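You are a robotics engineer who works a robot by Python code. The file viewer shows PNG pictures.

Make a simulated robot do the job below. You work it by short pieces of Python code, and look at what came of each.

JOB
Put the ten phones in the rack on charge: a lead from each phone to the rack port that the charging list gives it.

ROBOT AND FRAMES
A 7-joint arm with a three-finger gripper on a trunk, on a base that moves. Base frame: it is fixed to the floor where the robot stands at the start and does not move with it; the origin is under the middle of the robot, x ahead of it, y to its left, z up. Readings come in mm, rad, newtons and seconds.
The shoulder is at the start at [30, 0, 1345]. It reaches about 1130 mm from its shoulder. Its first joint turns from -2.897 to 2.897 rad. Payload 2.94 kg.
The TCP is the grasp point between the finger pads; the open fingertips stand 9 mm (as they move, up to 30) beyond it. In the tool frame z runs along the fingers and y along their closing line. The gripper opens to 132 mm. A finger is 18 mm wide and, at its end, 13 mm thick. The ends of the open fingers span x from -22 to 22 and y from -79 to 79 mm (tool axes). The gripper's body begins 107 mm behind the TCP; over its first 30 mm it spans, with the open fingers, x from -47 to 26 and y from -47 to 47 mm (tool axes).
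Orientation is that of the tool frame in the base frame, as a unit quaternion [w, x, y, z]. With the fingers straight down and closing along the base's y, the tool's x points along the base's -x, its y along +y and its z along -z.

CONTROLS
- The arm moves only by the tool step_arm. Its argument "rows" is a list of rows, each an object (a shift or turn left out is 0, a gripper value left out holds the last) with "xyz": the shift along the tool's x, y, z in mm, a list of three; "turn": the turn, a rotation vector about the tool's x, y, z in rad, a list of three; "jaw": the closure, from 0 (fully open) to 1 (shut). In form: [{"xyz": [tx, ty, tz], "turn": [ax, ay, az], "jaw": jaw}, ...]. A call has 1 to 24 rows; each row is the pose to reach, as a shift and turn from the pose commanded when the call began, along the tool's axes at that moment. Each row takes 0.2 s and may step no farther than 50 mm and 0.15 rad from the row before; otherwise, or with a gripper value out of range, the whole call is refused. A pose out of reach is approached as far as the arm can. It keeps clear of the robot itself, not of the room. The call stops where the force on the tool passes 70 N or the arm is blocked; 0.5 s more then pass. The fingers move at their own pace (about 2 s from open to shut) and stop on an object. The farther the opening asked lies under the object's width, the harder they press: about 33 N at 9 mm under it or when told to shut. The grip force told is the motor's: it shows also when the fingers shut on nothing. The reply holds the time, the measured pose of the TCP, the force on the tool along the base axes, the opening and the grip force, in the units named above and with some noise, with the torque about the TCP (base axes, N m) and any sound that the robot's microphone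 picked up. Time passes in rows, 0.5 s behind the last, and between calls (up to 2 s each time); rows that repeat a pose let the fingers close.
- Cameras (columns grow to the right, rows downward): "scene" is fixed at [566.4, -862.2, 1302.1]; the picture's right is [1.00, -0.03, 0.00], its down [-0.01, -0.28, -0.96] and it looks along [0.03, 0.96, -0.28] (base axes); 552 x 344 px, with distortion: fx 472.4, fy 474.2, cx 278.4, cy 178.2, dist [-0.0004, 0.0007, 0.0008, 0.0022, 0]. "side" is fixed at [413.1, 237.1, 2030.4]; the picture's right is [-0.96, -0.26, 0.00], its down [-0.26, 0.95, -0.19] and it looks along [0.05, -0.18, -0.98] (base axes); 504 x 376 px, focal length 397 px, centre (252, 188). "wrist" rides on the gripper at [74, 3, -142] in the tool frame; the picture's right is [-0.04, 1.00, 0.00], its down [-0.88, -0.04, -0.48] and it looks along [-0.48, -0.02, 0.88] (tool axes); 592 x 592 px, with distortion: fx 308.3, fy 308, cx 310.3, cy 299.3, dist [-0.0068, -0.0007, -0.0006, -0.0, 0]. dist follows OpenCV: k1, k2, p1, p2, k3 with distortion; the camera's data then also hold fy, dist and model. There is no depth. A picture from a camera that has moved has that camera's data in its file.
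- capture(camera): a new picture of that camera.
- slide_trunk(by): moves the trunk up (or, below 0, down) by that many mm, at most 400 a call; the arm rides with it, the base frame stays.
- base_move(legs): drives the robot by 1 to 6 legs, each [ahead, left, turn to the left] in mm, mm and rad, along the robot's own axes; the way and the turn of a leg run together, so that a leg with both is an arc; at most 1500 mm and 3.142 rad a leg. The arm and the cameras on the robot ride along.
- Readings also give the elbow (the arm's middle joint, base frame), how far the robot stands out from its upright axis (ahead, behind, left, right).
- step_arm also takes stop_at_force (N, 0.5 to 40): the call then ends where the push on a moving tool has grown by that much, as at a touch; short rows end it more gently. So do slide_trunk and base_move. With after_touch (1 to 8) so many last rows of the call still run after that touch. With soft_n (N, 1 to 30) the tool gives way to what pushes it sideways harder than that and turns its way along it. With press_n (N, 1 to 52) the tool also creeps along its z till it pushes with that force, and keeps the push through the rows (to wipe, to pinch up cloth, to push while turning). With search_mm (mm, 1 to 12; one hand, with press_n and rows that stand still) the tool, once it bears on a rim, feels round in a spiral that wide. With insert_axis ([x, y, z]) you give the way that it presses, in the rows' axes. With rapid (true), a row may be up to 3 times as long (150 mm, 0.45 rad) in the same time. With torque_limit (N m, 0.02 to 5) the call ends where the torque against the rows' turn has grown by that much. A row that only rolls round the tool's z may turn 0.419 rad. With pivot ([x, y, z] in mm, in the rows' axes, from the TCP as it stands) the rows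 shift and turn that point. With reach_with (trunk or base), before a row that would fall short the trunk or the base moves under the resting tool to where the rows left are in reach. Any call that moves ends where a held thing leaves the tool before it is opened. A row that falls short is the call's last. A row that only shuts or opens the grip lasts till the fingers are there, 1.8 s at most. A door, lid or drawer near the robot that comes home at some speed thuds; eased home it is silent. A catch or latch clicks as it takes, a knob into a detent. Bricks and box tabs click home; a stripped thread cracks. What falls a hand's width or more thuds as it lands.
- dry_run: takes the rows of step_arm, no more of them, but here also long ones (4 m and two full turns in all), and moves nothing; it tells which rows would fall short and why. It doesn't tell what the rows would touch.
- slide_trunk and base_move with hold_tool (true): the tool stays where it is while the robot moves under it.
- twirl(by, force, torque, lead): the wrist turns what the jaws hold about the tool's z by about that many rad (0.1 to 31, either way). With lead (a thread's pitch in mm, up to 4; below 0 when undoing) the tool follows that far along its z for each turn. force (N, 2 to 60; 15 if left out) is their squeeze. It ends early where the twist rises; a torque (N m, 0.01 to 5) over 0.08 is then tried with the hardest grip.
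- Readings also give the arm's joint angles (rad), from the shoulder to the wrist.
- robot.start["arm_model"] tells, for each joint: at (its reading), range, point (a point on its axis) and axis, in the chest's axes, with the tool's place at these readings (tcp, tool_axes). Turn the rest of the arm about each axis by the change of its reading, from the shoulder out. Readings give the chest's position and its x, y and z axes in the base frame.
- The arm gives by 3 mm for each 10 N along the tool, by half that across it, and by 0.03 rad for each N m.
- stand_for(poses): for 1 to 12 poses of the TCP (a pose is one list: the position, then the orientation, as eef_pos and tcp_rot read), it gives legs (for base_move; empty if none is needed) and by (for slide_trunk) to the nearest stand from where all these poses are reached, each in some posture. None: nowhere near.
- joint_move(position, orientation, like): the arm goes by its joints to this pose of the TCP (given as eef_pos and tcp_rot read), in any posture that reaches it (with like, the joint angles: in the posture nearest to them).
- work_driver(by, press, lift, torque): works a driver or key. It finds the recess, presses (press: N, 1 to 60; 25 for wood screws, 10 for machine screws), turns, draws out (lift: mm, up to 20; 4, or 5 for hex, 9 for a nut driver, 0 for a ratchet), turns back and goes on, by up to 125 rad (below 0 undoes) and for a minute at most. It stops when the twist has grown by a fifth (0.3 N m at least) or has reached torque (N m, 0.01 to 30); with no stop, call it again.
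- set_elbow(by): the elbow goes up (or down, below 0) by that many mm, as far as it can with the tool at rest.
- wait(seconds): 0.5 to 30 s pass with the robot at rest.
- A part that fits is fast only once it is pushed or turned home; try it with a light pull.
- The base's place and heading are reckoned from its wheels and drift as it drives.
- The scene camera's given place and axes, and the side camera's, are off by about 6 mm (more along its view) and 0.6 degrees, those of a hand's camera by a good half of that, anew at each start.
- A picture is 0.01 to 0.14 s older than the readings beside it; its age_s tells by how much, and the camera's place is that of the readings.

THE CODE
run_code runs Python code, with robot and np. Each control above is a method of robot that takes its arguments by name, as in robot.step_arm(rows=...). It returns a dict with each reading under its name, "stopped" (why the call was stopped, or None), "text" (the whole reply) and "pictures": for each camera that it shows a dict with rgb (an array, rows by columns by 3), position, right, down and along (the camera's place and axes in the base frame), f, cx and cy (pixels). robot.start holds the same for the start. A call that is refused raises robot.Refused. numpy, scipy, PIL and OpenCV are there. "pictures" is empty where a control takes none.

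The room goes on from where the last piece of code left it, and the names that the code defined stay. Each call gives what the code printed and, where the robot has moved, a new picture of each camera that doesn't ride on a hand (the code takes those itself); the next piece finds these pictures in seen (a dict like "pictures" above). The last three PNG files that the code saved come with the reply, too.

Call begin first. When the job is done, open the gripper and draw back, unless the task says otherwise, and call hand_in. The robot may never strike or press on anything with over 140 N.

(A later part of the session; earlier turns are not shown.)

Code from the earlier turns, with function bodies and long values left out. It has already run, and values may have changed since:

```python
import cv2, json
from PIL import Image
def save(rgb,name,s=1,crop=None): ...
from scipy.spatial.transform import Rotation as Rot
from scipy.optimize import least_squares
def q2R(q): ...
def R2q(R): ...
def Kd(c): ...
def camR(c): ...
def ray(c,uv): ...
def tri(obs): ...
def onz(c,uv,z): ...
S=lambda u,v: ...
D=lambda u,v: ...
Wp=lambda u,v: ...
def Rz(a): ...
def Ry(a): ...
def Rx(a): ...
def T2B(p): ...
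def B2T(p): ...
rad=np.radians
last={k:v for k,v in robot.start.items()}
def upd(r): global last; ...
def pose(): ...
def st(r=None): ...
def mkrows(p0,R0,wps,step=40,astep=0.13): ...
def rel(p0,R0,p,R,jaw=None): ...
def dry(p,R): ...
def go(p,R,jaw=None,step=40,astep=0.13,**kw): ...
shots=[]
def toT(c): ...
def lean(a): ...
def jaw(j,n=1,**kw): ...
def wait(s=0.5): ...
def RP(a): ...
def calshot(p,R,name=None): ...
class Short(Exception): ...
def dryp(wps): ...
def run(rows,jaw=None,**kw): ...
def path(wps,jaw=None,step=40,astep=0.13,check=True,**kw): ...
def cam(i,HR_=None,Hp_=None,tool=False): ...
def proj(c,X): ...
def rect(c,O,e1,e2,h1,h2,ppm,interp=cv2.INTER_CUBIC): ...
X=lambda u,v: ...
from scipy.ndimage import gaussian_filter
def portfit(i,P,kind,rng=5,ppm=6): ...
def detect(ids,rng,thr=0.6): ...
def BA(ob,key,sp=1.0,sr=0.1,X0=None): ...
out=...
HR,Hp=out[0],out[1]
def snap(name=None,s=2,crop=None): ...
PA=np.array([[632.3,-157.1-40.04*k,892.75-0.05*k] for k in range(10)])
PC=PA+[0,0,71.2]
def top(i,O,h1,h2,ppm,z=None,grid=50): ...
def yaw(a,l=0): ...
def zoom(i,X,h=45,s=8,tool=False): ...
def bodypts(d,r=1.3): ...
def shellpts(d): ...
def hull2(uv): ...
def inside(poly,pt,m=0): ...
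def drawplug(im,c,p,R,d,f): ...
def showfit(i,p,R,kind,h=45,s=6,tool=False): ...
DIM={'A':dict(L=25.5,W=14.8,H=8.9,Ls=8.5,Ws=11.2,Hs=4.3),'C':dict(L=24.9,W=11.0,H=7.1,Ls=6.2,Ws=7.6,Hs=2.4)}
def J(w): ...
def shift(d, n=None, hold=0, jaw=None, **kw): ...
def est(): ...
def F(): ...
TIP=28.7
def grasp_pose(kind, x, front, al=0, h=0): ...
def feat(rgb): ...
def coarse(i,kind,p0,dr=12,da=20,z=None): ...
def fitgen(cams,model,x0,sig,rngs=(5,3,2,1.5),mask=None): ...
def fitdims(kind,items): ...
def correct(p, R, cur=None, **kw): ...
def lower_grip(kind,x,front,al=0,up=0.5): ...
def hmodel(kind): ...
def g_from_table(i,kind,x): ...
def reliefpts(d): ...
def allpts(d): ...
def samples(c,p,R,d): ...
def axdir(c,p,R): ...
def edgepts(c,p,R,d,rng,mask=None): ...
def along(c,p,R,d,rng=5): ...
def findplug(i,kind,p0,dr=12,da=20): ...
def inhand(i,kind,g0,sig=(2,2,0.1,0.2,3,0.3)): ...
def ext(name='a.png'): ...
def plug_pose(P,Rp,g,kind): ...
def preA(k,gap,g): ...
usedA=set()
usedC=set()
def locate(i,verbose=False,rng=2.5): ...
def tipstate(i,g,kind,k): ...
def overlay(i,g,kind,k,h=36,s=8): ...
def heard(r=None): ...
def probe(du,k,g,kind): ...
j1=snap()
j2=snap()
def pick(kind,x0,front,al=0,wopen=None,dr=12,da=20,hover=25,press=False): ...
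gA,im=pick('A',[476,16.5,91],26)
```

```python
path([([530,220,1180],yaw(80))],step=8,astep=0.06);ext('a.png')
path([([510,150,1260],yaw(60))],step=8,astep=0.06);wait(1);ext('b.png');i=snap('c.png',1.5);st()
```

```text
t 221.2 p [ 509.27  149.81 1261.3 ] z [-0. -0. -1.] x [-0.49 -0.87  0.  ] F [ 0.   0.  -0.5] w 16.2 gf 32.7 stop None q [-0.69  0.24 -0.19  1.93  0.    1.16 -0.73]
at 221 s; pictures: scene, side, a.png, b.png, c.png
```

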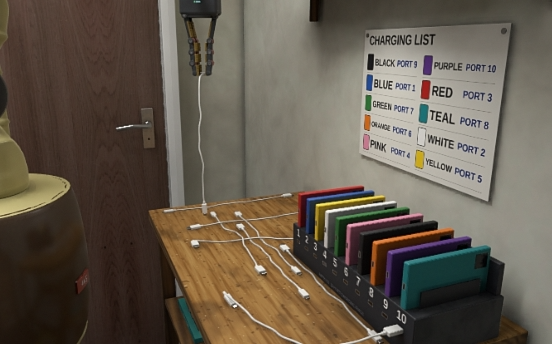

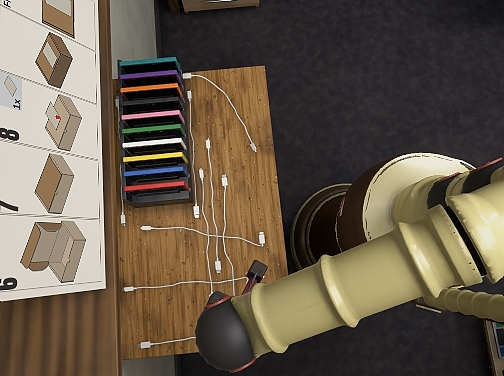

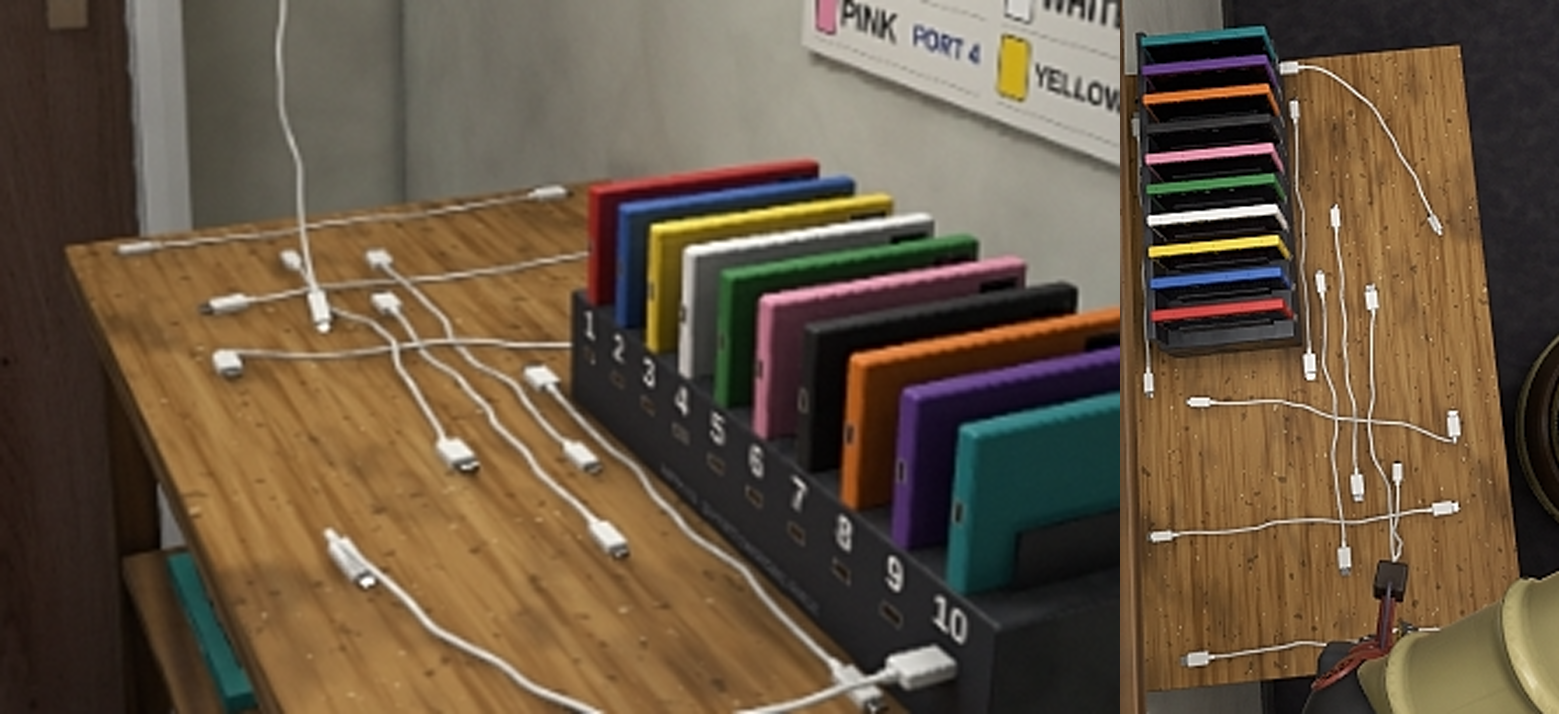

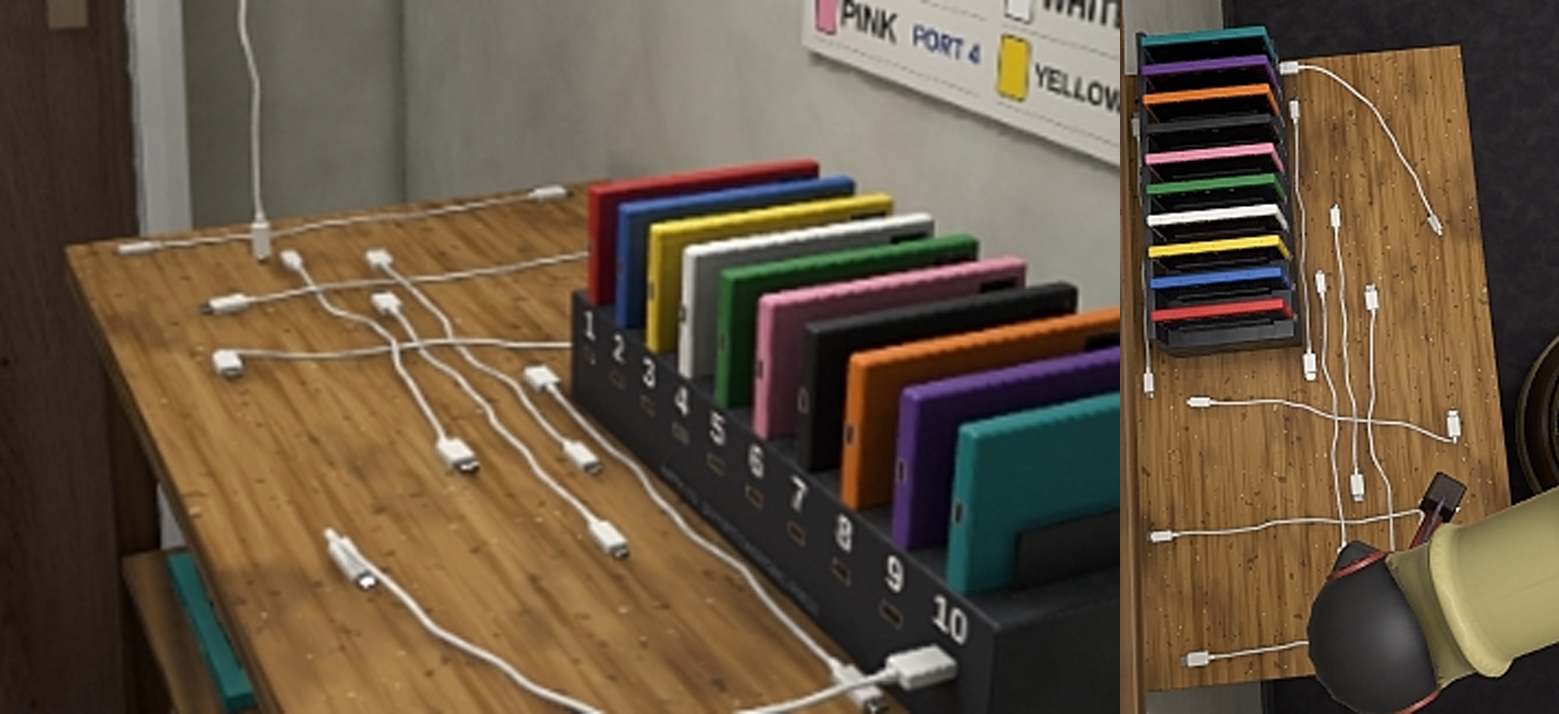

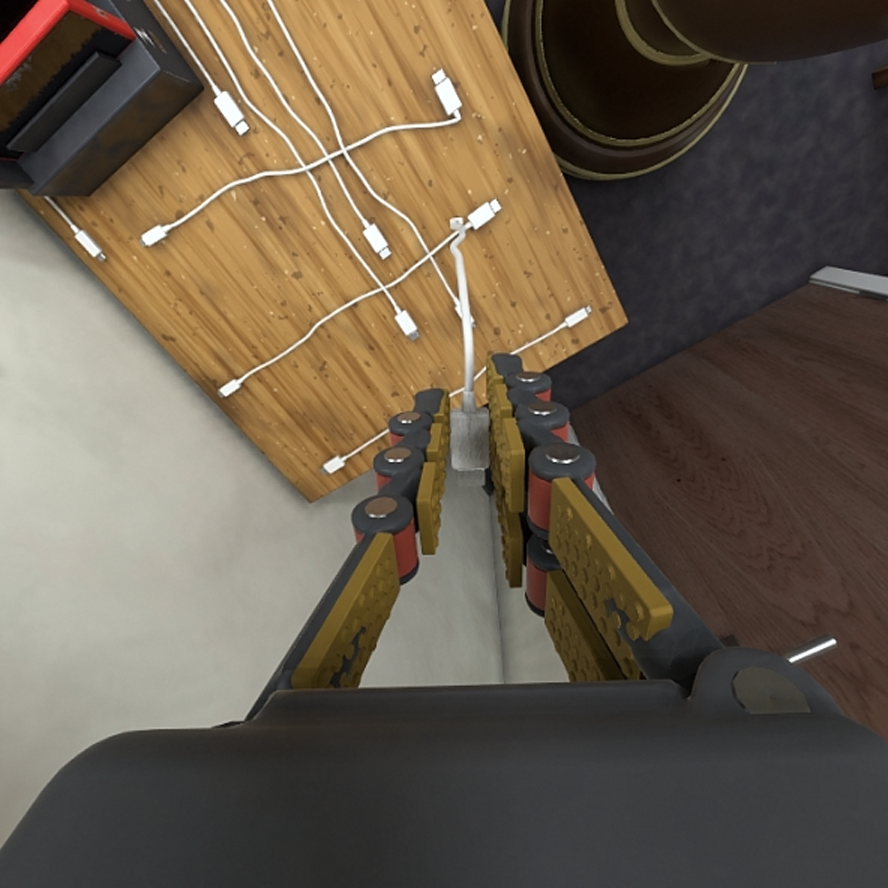

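```python
RIM={'A':(13.0,5.6),'C':(3.8,9.0)}
def portfit(i,P,kind,rng=5,ppm=6):
    c=cam(i)
    uv=proj(c,P)[0]
    if (P-c['position'])@c['along']<20 or not(8<uv[0]<584 and 8<uv[1]<448): return None
    w,h=RIM[kind]
    mw,mh=(w/2+2.0,h/2+2.0) if kind=='A' else (w/2+1.6,h/2+2.0)
    im=rect(c,P,[0,-1,0],[0,0,-1],mw+rng,mh+rng,ppm).astype(np.float32)
    a=np.arange(-round(mw*ppm),round(mw*ppm)+1)/ppm;b=np.arange(-round(mh*ppm),round(mh*ppm)+1)/ppm
    A,B=np.meshgrid(a,b);d=np.maximum(abs(A)-w/2,abs(B)-h/2)
    Jc=np.array([proj(c,P+e)[0]-uv for e in([0,1,0],[0,0,1])]);sg=np.clip(0.5/np.linalg.norm(Jc,axis=1),0.2,1.5)*ppm
    inner=gaussian_filter(np.clip((-0.35-d)*ppm+.5,0,1),sg[::-1]);rim=gaussian_filter(np.clip((0.35-abs(d))*ppm+.5,0,1),sg[::-1])
    Q,_=np.linalg.qr(np.c_[np.ones(d.size),inner.ravel(),rim.ravel()])
    tot=0;ex=0
    for ch in range(3):
        g=np.ascontiguousarray(im[...,ch]);g=g-g.mean()
        cs=[cv2.matchTemplate(g,Q[:,k].reshape(d.shape).astype(np.float32),cv2.TM_CCORR) for k in range(3)]
        tot=tot+cv2.matchTemplate(g*g,np.ones(d.shape,np.float32),cv2.TM_CCORR)-cs[0]**2;ex=ex+cs[1]**2+cs[2]**2
    s=ex/np.maximum(tot,1)
    y,x=np.unravel_index(s.argmax(),s.shape)
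    if not(0<x<s.shape[1]-1 and 0<y<s.shape[0]-1): return None
    sub=lambda m,c0,p:0.5*(m-p)/(m-2*c0+p)
    dx=(x+sub(*s[y,x-1:x+2])-(s.shape[1]-1)/2)/ppm;dy=(y+sub(*s[y-1:y+2,x])-(s.shape[0]-1)/2)/ppm
    Pn=P+[0,-dx,-dy]
    return Pn,proj(c,Pn)[0],float(s.max())
for kind,items,cands in(('A',[(10,3),(10,4),(10,2),(10,6),(9,8),(9,7),(16,9)],[(w,h) for w in(13,13.4,13.8,14.2) for h in(5.6,5.9,6.2,6.5)]),('C',[(16,4),(16,6),(16,7),(16,8),(17,8),(17,7),(17,9),(10,4),(10,1)],[(w,h) for w in(3.6,3.9,4.2,4.5,4.8) for h in(8.8,9.2,9.6,10)])):
    res=[]
    for cd in cands:
        RIM[kind]=cd;f=[portfit(j,(PA if kind=='A' else PC)[k],kind,2) for j,k in items];res.append((round(np.mean([x[2] if x else 0 for x in f]),3),cd))
    RIM[kind]=max(res)[1];print(kind,sorted(res)[-3:])
def lay(k,g,uL=490,v0=None):
    vp=PA[k-1][1];o=vp+477
    go([uL,-110+o,1255],yaw(-90),step=12,astep=0.08);wait(1.5)
    path([([uL,-140+o,1215],yaw(-90)),([uL,-260+o,1176],yaw(-90)),([uL,-405+o,1076],yaw(-90)),([uL+10,-480+o,990],yaw(-70)),([max(uL+30,545),-482+o,945],yaw(-30)),preA(k,25,g)],step=12,astep=0.08)
lay(9,gA);wait(.5);st();i=snap('c.png',1.5);ext('a.png');locate(i,True);print(tipstate(i,gA,'A',9))
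```

```text
A [(np.float64(0.894), (13.4, 6.2)), (np.float64(0.909), (13.8, 6.5)), (np.float64(0.919), (13.8, 6.2))]
C [(np.float64(0.911), (3.9, 10)), (np.float64(0.925), (4.5, 10)), (np.float64(0.935), (4.2, 10))]
t 245.3 p [ 572.2  -475.47  915.3 ] z [-0.01 -0.   -1.  ] x [-1.   -0.01  0.01] F [ 0.21 -0.29  0.2 ] w 16.2 gf 33.0 stop None q [ 0.34  0.91  0.07  1.36 -0.01  0.8  -0.72]
locate [ 0.85 -0.83  0.56 -0.07  0.01  0.04] [('A5', 0.86), ('A6', 0.89), ('A7', 0.91), ('A9', 0.91), ('C9', 0.84)] [[-0.1, -0.1], [-0.0, -0.1], [-0.0, -0.0], [0.1, 0.2], [-0.0, 0.2]]
(array([-24.13,   0.91,  -1.26]), array([-0.18,  0.05,  0.17]))
at 245 s; pictures: scene, side, c.png, a.png
```

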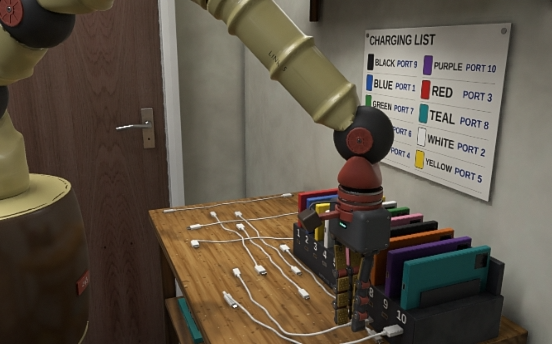

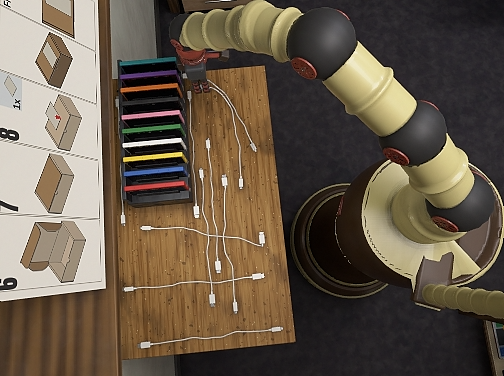

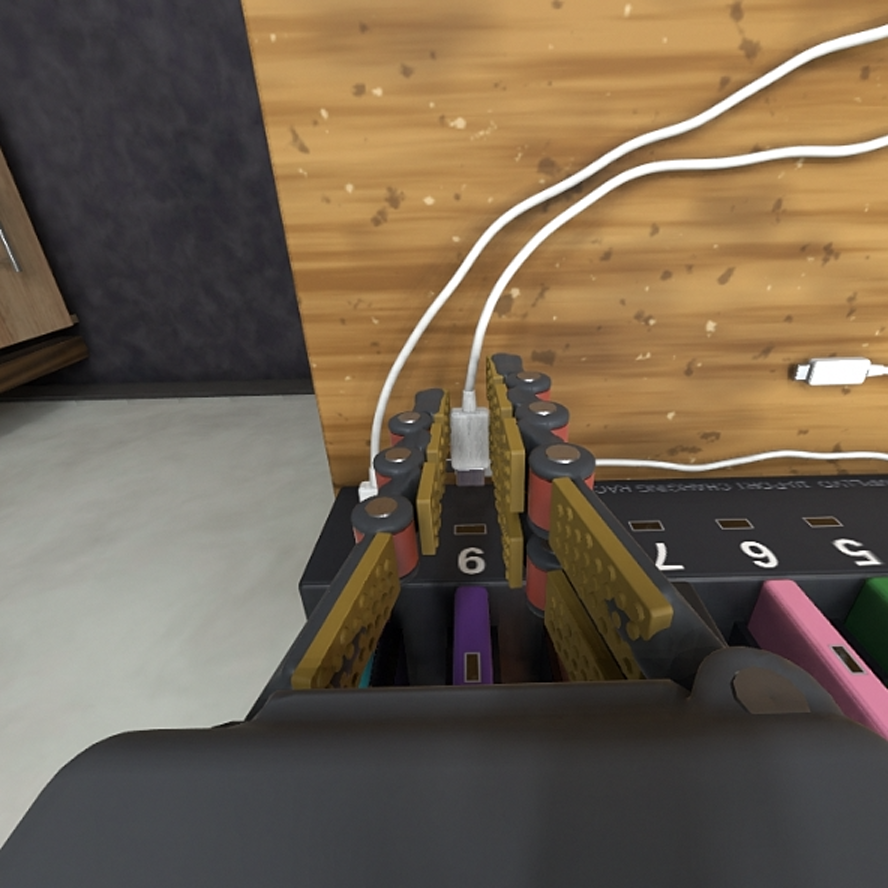

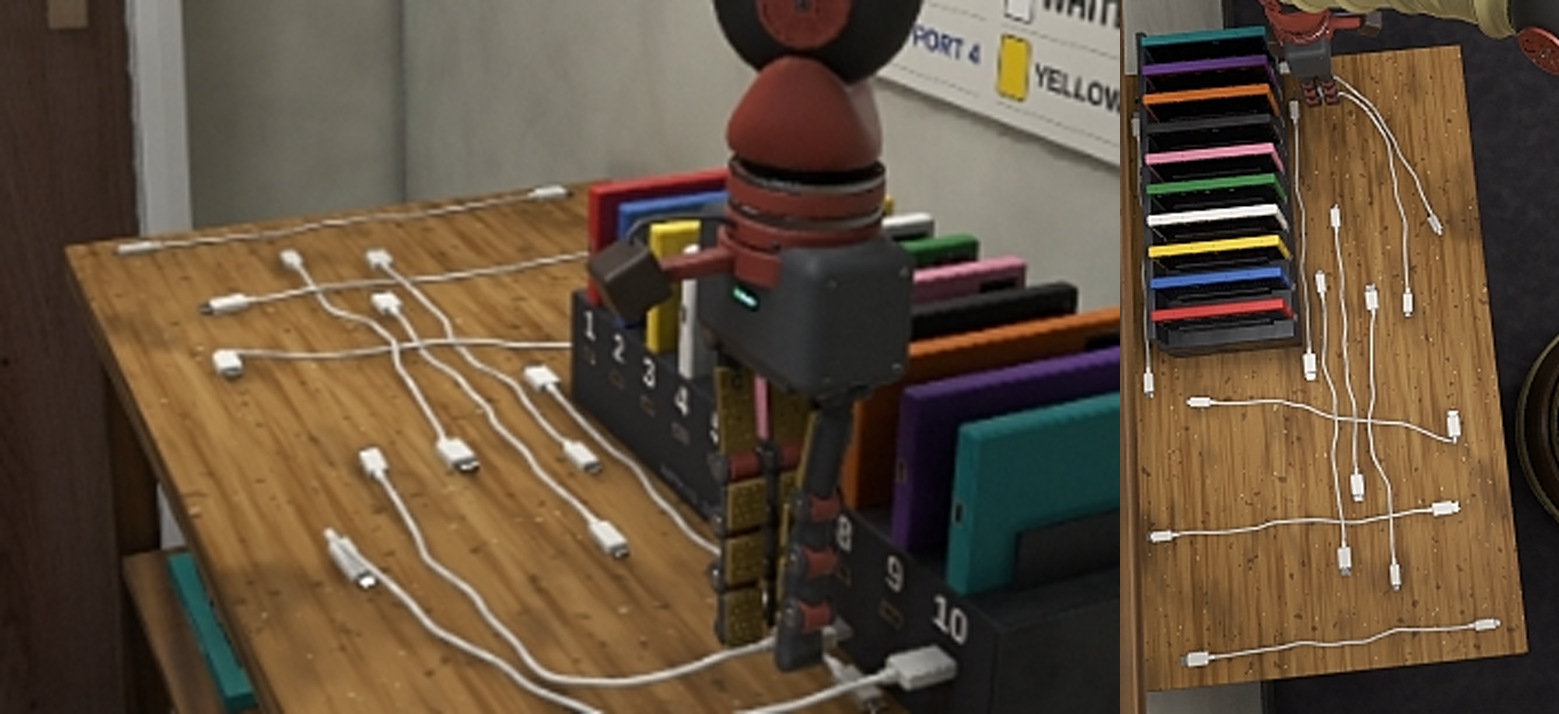

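```python
items=[(16,4),(16,6),(16,7),(16,8),(17,8),(17,7),(17,9),(10,4),(10,1)];res=[]
for cd in[(w,h) for w in(4.0,4.2,4.4) for h in(9.8,10,10.2,10.5)]:
    RIM['C']=cd;f=[portfit(j,PC[k],'C',2) for j,k in items];res.append((round(np.mean([x[2] if x else 0 for x in f]),3),cd))
RIM['C']=max(res)[1];print(sorted(res)[-2:])
ids=list(range(0,23))+[len(shots)-1]
ob=detect(ids,2.5,0.8)
for j in ids:
    c=shots[j]
    if j in out[3]:
        d=out[3][j];c['tp']=c['tp']-d[:3];c['tR2']=Rot.from_rotvec(rad(d[3:])).as_matrix().T@c['tR2']
    elif 'raw' in c: c['tp'],c['tR2']=c['raw']
print([sum(o[1]==k for o in ob) for k in range(20)])
out=BA(ob,'tp',sp=0.45,sr=0.05);print(out[2]-np.r_[PA,PC]);print(out[1]-Hp,np.degrees(Rot.from_matrix(HR.T@out[0]).as_rotvec()))
for j,d in out[3].items():
    c=shots[j];c['tp']=c['tp']+d[:3];c['tR2']=Rot.from_rotvec(rad(d[3:])).as_matrix()@c['tR2']
```

```text
[(np.float64(0.94), (4.4, 10.2)), (np.float64(0.941), (4.2, 10.2))]
[7, 8, 11, 13, 12, 10, 17, 16, 16, 13, 4, 6, 10, 14, 16, 15, 13, 18, 18, 12]
tp cost 75.9 nobs 249 HE [ 0.05  0.24 -0.02 -0.01 -0.87 -1.96] sd [0.05 0.03 0.04 0.34 0.22 0.28] dv sd [0.38 0.41 0.3  0.04 0.02 0.03]
[[-0.61 -0.07  0.27]
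 [-0.54  0.02  0.22]
 [-0.3   0.04  0.04]
 [-0.43  0.01  0.21]
 [-0.37  0.04  0.15]
 [-0.44  0.03  0.13]
 [-0.53  0.04  0.24]
 [-0.48  0.04  0.26]
 [-0.59  0.13  0.21]
 [-0.53  0.09  0.19]
 [-0.14  0.05 -0.09]
 [-0.3   0.06 -0.  ]
 [-0.31  0.02  0.03]
 [-0.41 -0.01  0.03]
 [-0.36 -0.01  0.02]
 [-0.5  -0.    0.02]
 [-0.54  0.03  0.07]
 [-0.53  0.02  0.06]
 [-0.61  0.07  0.1 ]
 [-0.63  0.05  0.12]]
[ 0.11  0.04 -0.13] [ 0.01 -0.01 -0.01]
at 245 s; pictures: none, as the robot has not moved
```

```python
HR,Hp=out[0],out[1]
kk=np.arange(10)
PA=np.array([np.polyval(np.polyfit(kk,out[2][:10,j],1),kk) for j in range(3)]).T
PC=np.array([np.polyval(np.polyfit(kk,out[2][10:,j],1),kk) for j in range(3)]).T
print(PA[[0,9]],PC[[0,9]])
def locate(i,verbose=False,rng=2.5):
    c=shots[i]
    if 'raw' not in c: c['raw']=(c['tp'].copy(),c['tR2'].copy())
    tp,tR=c['raw'];c['tp'],c['tR2']=tp,tR
    O=[]
    for kind,PP,us in(('A',PA,usedA),('C',PC,usedC)):
        for k in range(10):
            if k+1 in us: continue
            if np.linalg.norm(PP[k]-cam(i)['position'])>330: continue
            f=portfit(i,PP[k],kind,rng)
            if f and f[2]>0.78: O.append((PP[k],f[1],kind+str(k+1),f[2]))
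    if not O: return tp,tR,[]
    X_=np.array([o[0] for o in O]);uv=np.array([o[1] for o in O])
    def f(x):
        c['tp']=tp+x[:3];c['tR2']=Rot.from_rotvec(rad(x[3:])).as_matrix()@tR
        e=(proj(cam(i),X_)-uv).ravel()/0.15
        return np.r_[e/(1+e*e/4)**0.3,x[:3]/0.45,x[3:]/0.05]
    s=least_squares(f,np.zeros(6));f(s.x)
    if verbose: print('locate',s.x,[(o[2],round(o[3],2)) for o in O],np.round(proj(cam(i),X_)-uv,1).tolist())
    return c['tp'],c['tR2'],[o[2] for o in O]
def overlay(i,g,kind,k,h=36,s=6):
    p,R,d=hmodel(kind)(g);ct=cam(i,tool=True);X=p-R[:,0]*2;im=zoom(i,X,h,s,True);u=proj(ct,X)[0];f=lambda q:(q-u+h)*s
    im=np.clip(255*(im/255.)**0.7,0,255).astype(np.uint8)
    drawplug(im,ct,p,R,d,f);P=(PA if kind=='A' else PC)[k-1];w,hh=RIM[kind]
    Q=P+np.array([[0,a*w/2,b*hh/2] for a,b in((-1,-1),(-1,1),(1,1),(1,-1))])
    cv2.polylines(im,[np.round(f(proj(cam(i),Q))*16).astype(np.int32)],True,(0,255,255),1,cv2.LINE_AA,4);return im
def look(g,kind,k,tag=''):
    i=snap();p,R,O=locate(i);e,a=tipstate(i,g,kind,k);print(tag,'tip',e,'ang',a,'F',F(),''.join(O),heard(),'STOP' if last['stopped'] else '');return i,e
AIM={'A':np.array([0,0.1,0.3]),'C':np.zeros(3)}
def align(kind,k,g,Rp,gaps=(10,5)):
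    PP=PA if kind=='A' else PC
    i,e=look(g,kind,k,'start')
    for gap in gaps:
        correct(*plug_pose(PP[k-1]+AIM[kind]-[DIM[kind]['Ls']+gap,0,0],Rp,g,kind),cur=(shots[i]['tp'],shots[i]['tR2']),stop_at_force=4)
        if last['stopped']: look(g,kind,k);raise Short('touched during approach')
        i,e=look(g,kind,k,'gap%d'%gap)
    for it in range(3):
        d=AIM[kind]-e;d[0]=-3.5-e[0]
        if it and np.abs(d[1:]).max()<0.35: break
        shift(d*[1,0.8,0.8],1,hold=2);i,e=look(g,kind,k,'trim')
    return i,e
def relax(n=2):
    for _ in range(n):
        wait(.5);f=F()
        if np.abs(f).max()<1.2: break
        shift(f/[2.6,3,3]*0.8,1,hold=2)
def push_in(kind,k,g,i,e,fmax=13,tries=((0,0),(0,0.9),(0,-0.9),(0.8,0),(-0.8,0))):
    Ls=DIM[kind]['Ls'];ims=[overlay(i,g,kind,k)];snapd=False
    for t in tries:
        if any(t):
            shift([-3,0,0],1);i,e=look(g,kind,k,'back');d=AIM[kind]+[0,t[0],t[1]]-e;d[0]=0;shift(d,1,hold=2);i,e=look(g,kind,k,'retry')
        n=min(24,int((Ls-e[0]+1)/0.5));shift([Ls-e[0]+1,0,0],n,stop_at_force=6);snapd|=bool(heard());i,e=look(g,kind,k,'touch')
        if e[0]>0.6: break
    else:
        ims.append(overlay(i,g,kind,k));Image.fromarray(np.hstack(ims)).save('a.png');raise Short('not in')
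    ims.append(overlay(i,g,kind,k))
    for _ in range(2):
        if snapd and e[0]>Ls-1.2: break
        dd=Ls-e[0]+3;shift([dd,0,0],int(dd/0.5),stop_at_force=fmax);snapd|=bool(heard());i,e=look(g,kind,k,'push')
    ims.append(overlay(i,g,kind,k));Image.fromarray(np.hstack(ims)).save('a.png')
    return snapd,e
def pulltest(kind,k,g):
    relax();shift([-1.0,0,0],1,hold=3);i,e=look(g,kind,k,'pull');shift([1.0,0,0],1,hold=2);return e
def releaseA(k):
    jaw(J(23));usedA.add(k)
    shift([-2,0,20],4,stop_at_force=4)
    if last['stopped']: raise Short('touch at release')
    i=snap();shift([-25,0,70],5,stop_at_force=5)
    if last['stopped']: raise Short('touch at release')
    return i
i,e=align('A',9,gA,np.eye(3))
ok,e=push_in('A',9,gA,i,e);print(ok)
if ok: pulltest('A',9,gA)
```

```text
[[ 631.84 -157.13  892.93]
 [ 631.8  -517.36  892.5 ]] [[ 632.09 -157.08  963.91]
 [ 631.64 -517.43  963.61]]
start tip [-23.94   0.91  -1.52] ang [-0.15  0.04  0.17] F [-0.35 -0.18 -0.09] A5A6A7A9C6C9 [] 
gap10 tip [-10.19  -0.18   1.01] ang [-0.13  0.08  0.19] F [0.06 1.26 0.2 ] A5A6A7C6C7C9 [] 
gap5 tip [-5.53 -0.43  0.  ] ang [-0.1   0.05 -0.36] F [0.5  0.45 0.2 ] A5A6A7C7C9 [] 
trim tip [-2.86 -0.32 -0.17] ang [-0.05  0.04 -0.35] F [ 0.32 -0.01 -0.16] A6A7C7C9 [] 
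trim tip [-3.85  0.52  1.27] ang [-0.05  0.02 -0.38] F [ 0.56 -0.17  0.11] A6A7C7C9 [] 
trim tip [-2.39 -0.24  0.  ] ang [-0.08  0.09 -0.35] F [-0.04  0.06  0.13] A5A6A7C7C9 [] 
touch tip [3.93 0.37 0.64] ang [-0.09  0.18 -0.42] F [-2.72 -0.66 -0.3 ] A6A7C7C9 [] STOP
push tip [8.48 0.13 0.38] ang [ 0.01  0.42 -0.31] F [-8.36  0.01  2.2 ] A6A7C7C9 ['heard: snap'] 
True
pull tip [8.47 0.08 0.51] ang [-0.09  0.06 -0.38] F [ 2.29  0.51 -2.46] A6A7C7C9 []
at 261 s; pictures: scene, side, a.png
```

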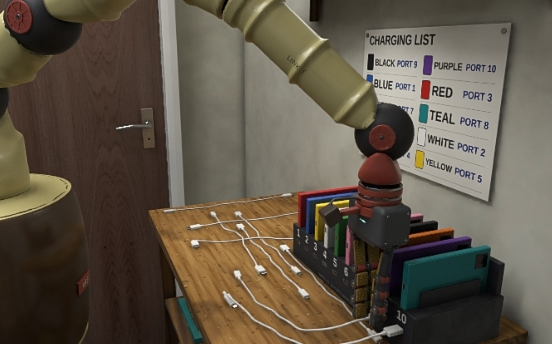

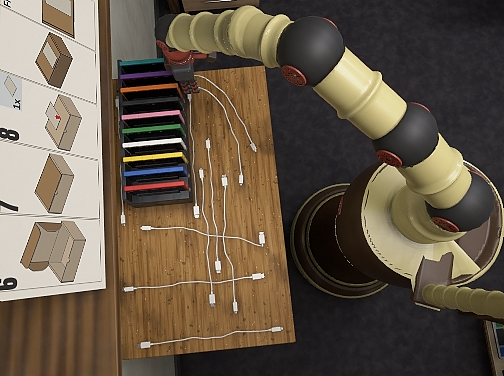

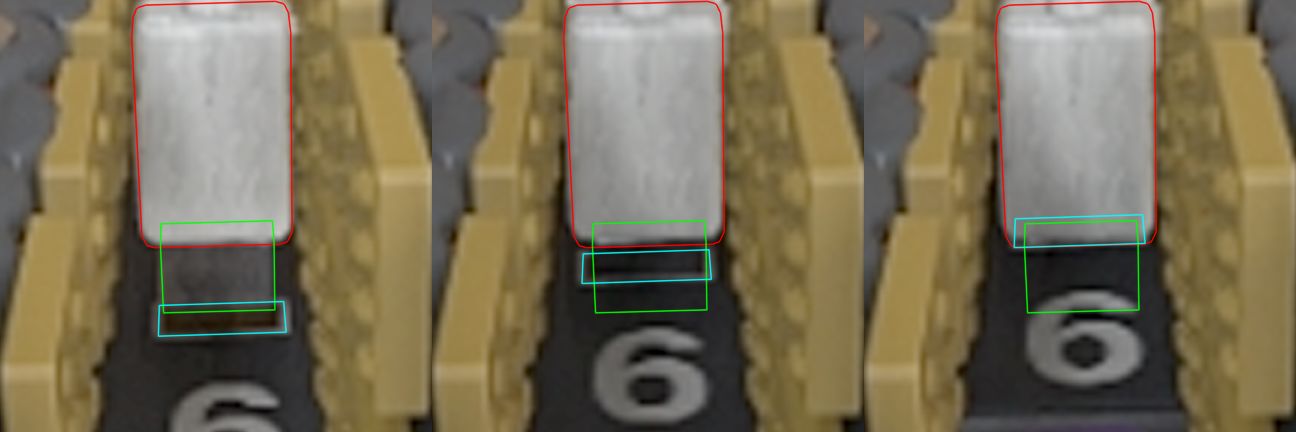

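```python
i=releaseA(9);save(shots[i]['rgb'],'b.png',3,(200,160,420,380))
go([530,-250,990],yaw(-45));go([536,-175,930],yaw(-90))
gA,im=pick('A',[536,-196,-90],26);Image.fromarray(im).save('a.png')
go([540,-200,930],yaw(-90),step=10);go([545,-330,960],yaw(-90),step=8);ext('c.png')
```

```text
hover [ 532.61 -196.31  -88.44] {'n': 91, 'rms': 0.21, 'sc': 0.91}
touch True h 0.1 F [0.09 0.5  1.3 ] g0 [-26.27  -0.04  25.03  -0.01   0.     0.  ] {'n': 104, 'rms': 0.22, 'sc': 0.89}
shut 16.3 [-26.11  -0.7   25.02  -0.13  -0.7    0.04] {'n': 104, 'rms': 0.27} [0.15 0.26 0.53]
lifted 16.3 [-26.2   -0.71  25.    -0.26  -0.71   0.1 ] {'n': 104, 'rms': 0.3}
at 285 s; pictures: scene, side, b.png, a.png, c.png
```

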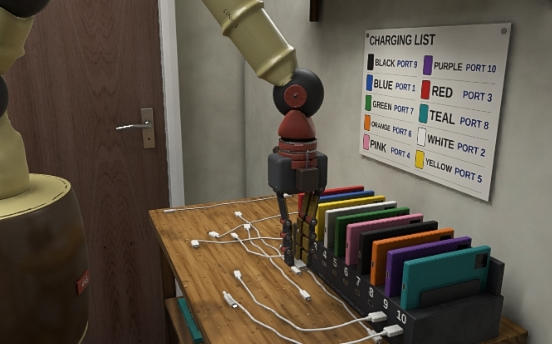

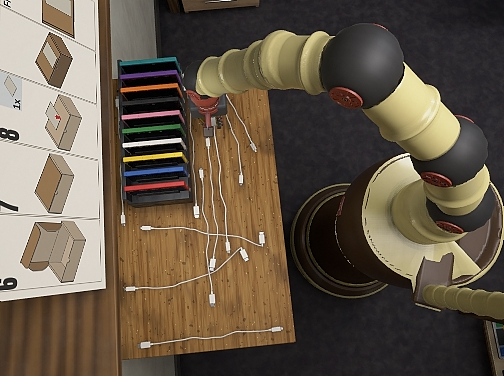

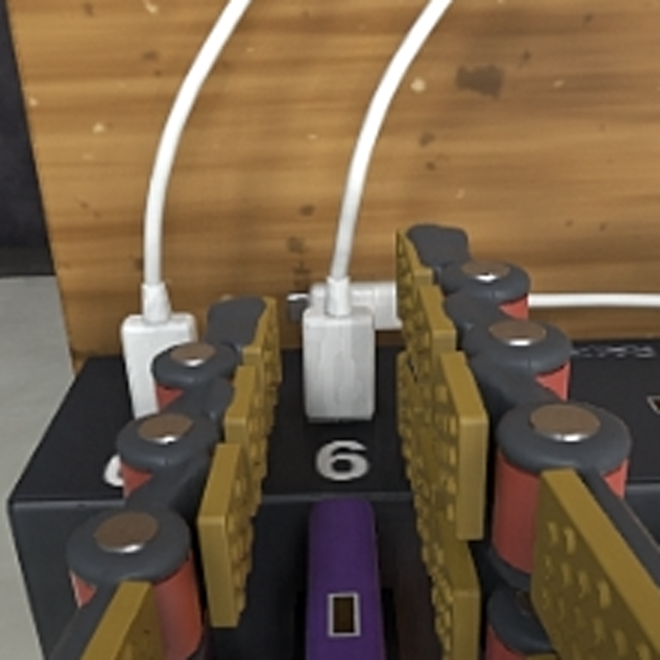

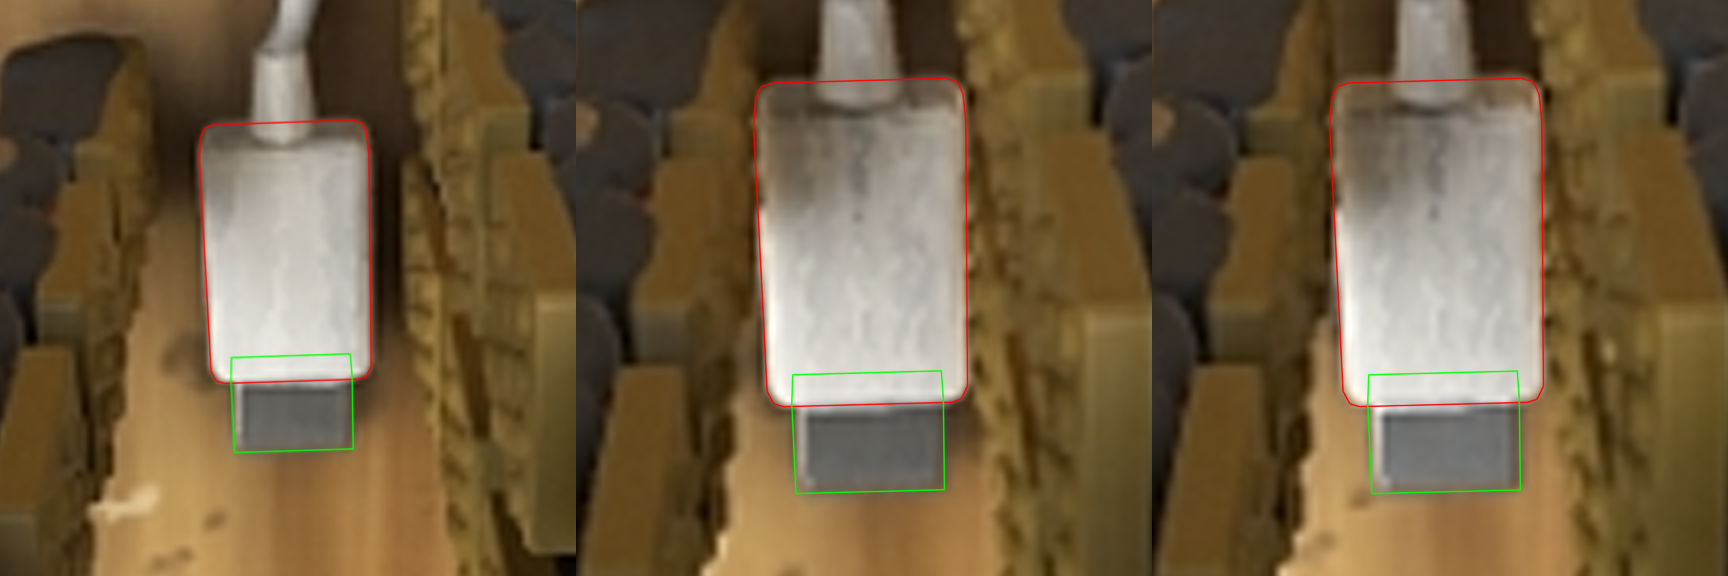

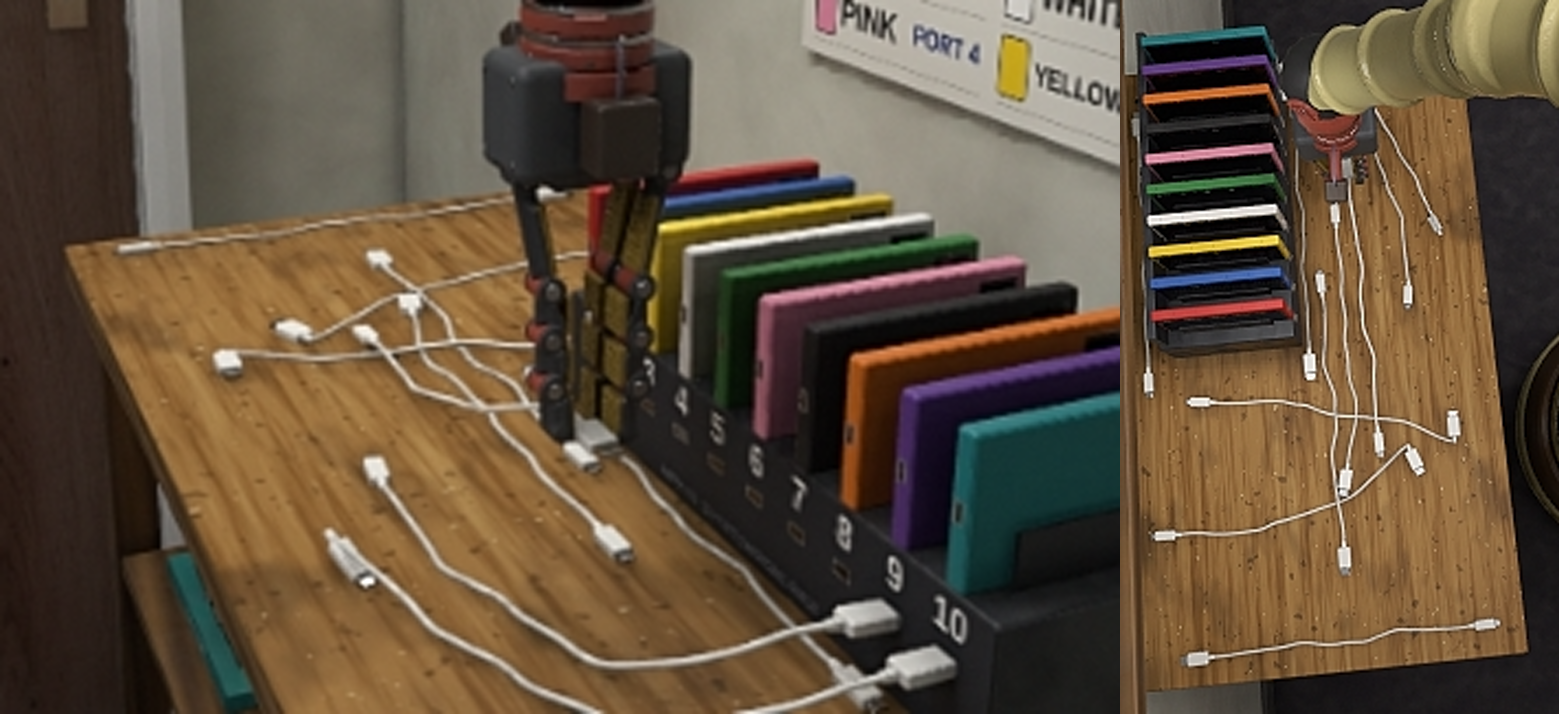

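```python
go([535,-270,1110],yaw(-90),step=10);go([535,-340,1110],yaw(-90),step=8);ext('a.png')
path([([535,-425,1020],yaw(-80)),([555,-442,950],yaw(-35)),preA(8,25,gA)],step=12,astep=0.08);wait(.5);i=snap('c.png',1.5);ext('b.png')
print(inhand(i,'A',gA)[:2],gA)
```

```text
(array([-26.55,  -0.67,  25.02,  -0.4 ,  -0.66,   0.13]), {'n': 104, 'rms': 0.37}) [-26.2   -0.71  25.    -0.26  -0.71   0.1 ]
at 298 s; pictures: scene, side, a.png, c.png, b.png
```

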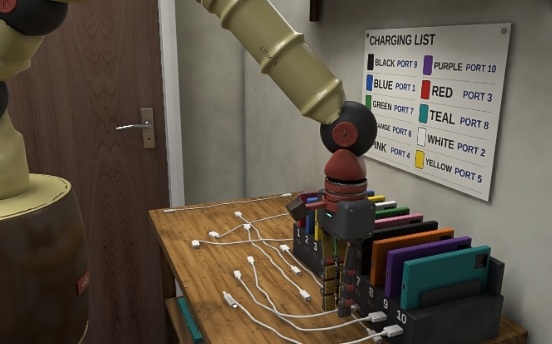

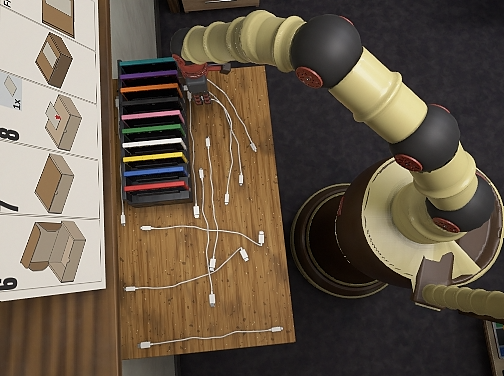

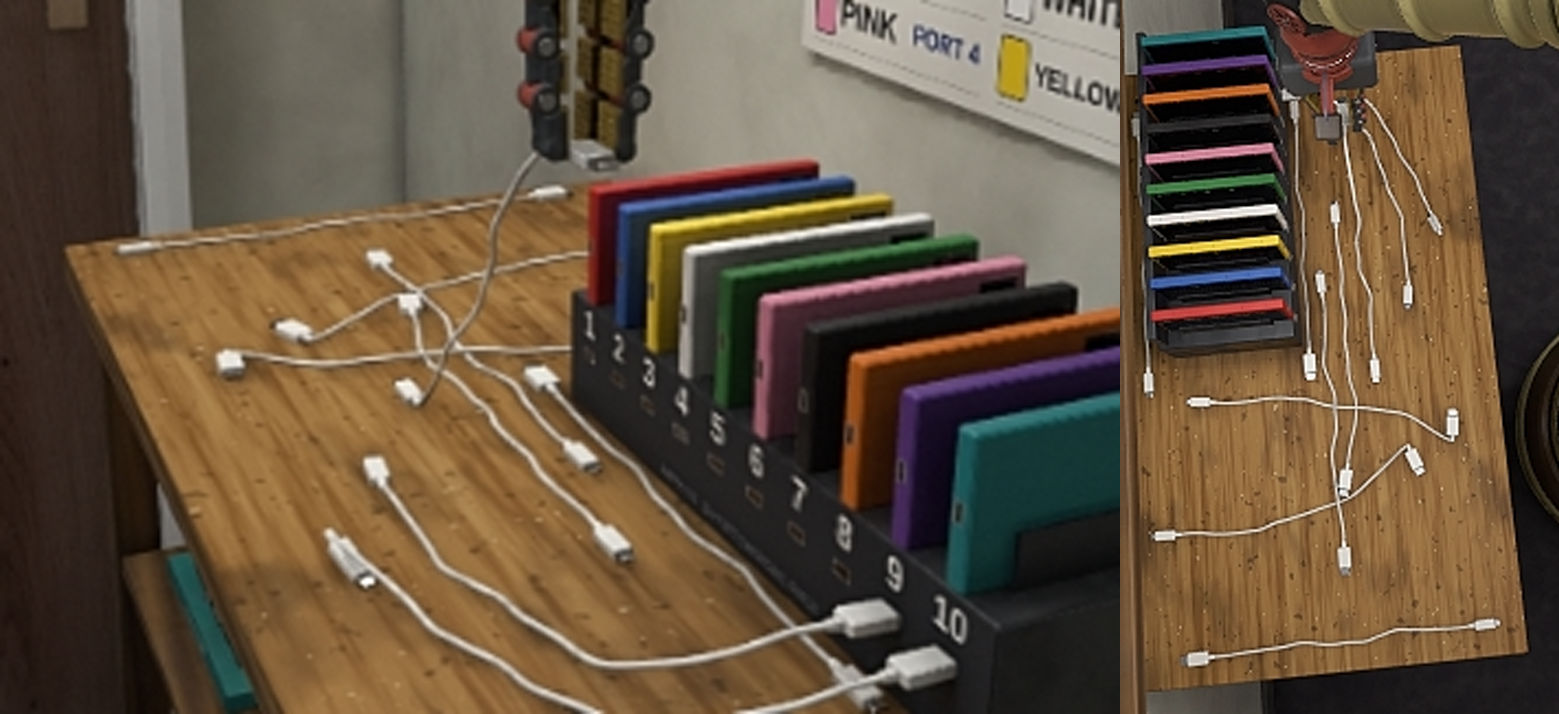

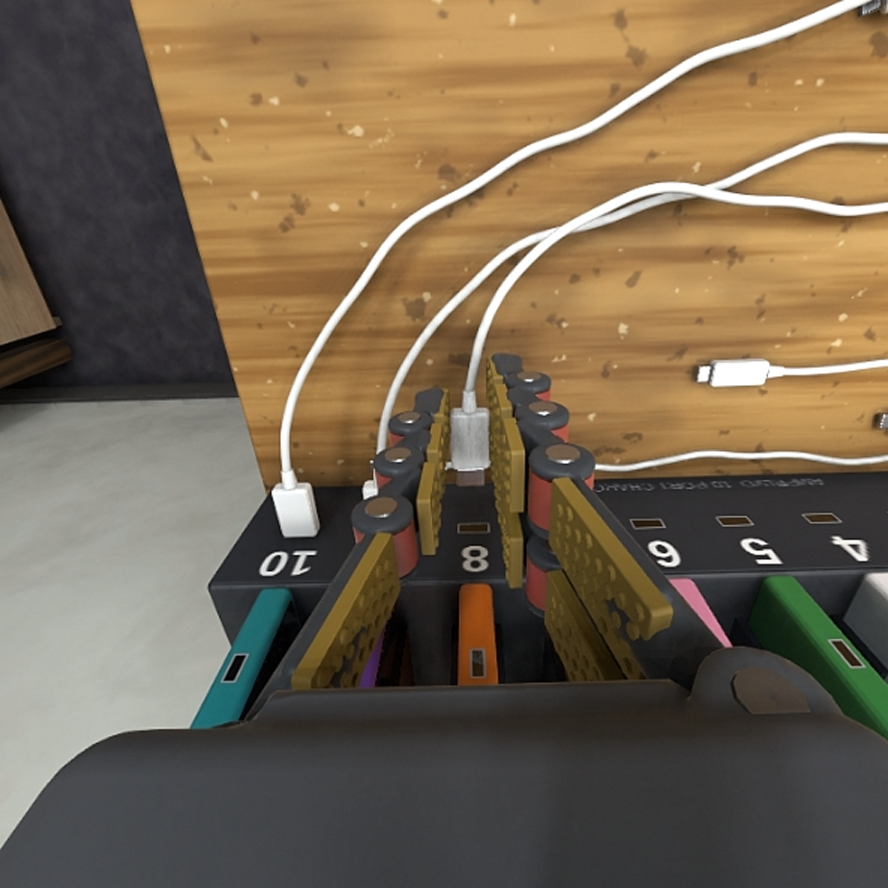

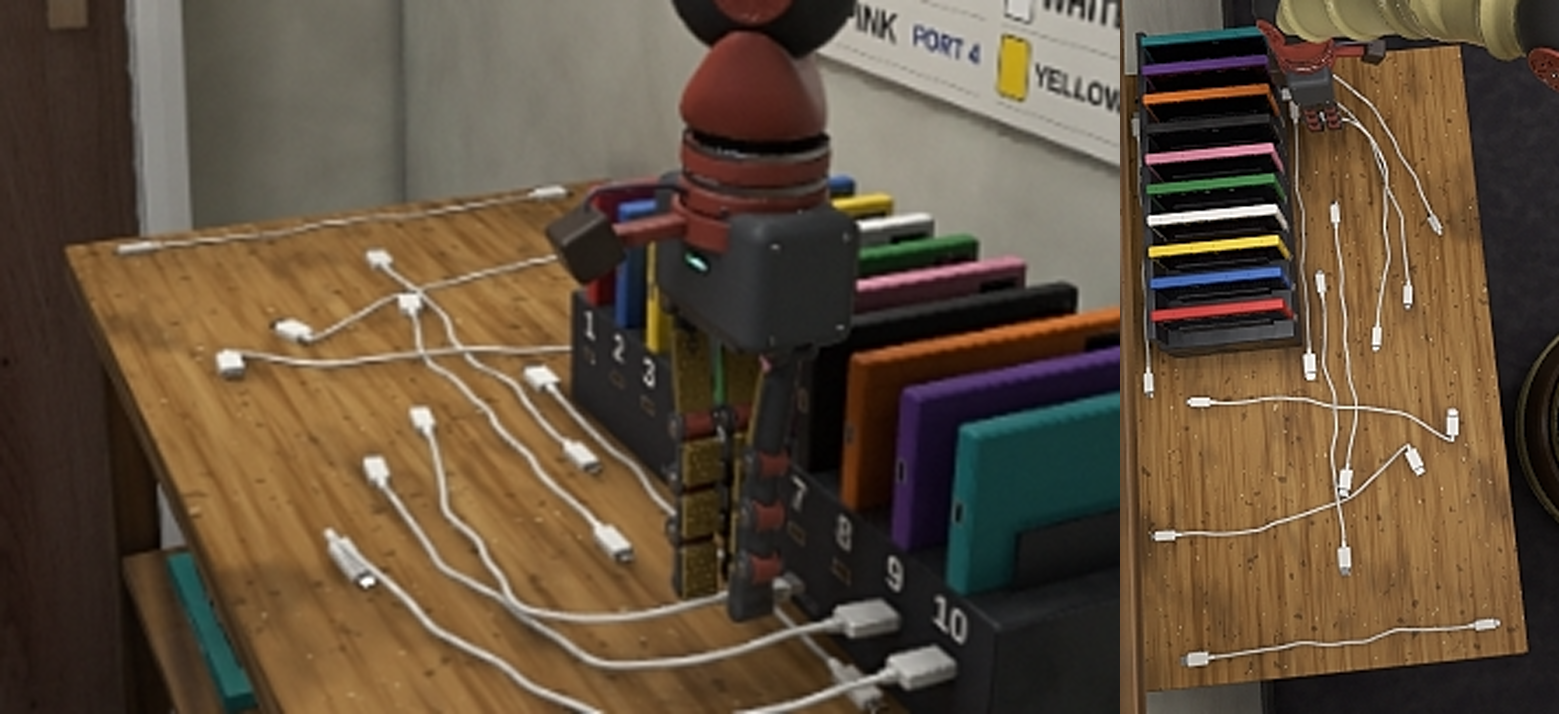

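```python
def insertA(k,g):
    i,e=align('A',k,g,np.eye(3))
    ok,e=push_in('A',k,g,i,e)
    if not ok: raise Short('no snap')
    e=pulltest('A',k,g)
    if e[0]<7.4: raise Short('not deep')
    return releaseA(k)
AIM['A']=np.array([0,0.1,0.4])
i=insertA(8,gA);save(shots[i]['rgb'],'b.png',3,(200,160,420,380))
def survey(v=-250,u=500,z=1050,name='c.png',O=None,h=(260,160),ppm=2.6):
    go([u,v,z],yaw(0),jaw=J(110));wait(.5);i=snap();Image.fromarray(top(i,O or [u+20,v],h[0],h[1],ppm)).save(name);return i
i=survey()
```

```text
start tip [-25.28  -0.59   0.77] ang [ 0.13 -0.02 -0.21] F [ 0.03 -0.5  -0.15] A4A5A6A8C5C8C10 [] 
gap10 tip [-9.74  0.7  -0.14] ang [0.19 0.08 0.33] F [-0.29 -0.21 -0.3 ] A4A5A6A8C5C6C8C10 [] 
gap5 tip [-4.24  0.06  1.43] ang [-0.4  -0.16  0.27] F [ 0.39  0.17 -0.5 ] A4A5A6C6C8C10 [] 
trim tip [-3.89 -0.25  0.54] ang [-0.4  -0.19  0.3 ] F [ 0.16  0.15 -0.15] A4A5A6C6C8C10 [] 
touch tip [ 2.43 -0.12  0.06] ang [-0.12  0.27  0.1 ] F [-2.88  1.43  0.7 ] A5A6C6C8C10 [] STOP
push tip [ 7.94 -0.1   0.02] ang [-0.11  0.34  0.1 ] F [-8.31  0.42  2.5 ] A5A6C6C8C10 ['heard: snap'] 
pull tip [ 8.15 -0.09  0.12] ang [-0.28 -0.07  0.07] F [ 3.07 -0.4  -3.86] A5A6C6C8C10 []
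at 321 s; pictures: scene, side, a.png, b.png, c.png
```

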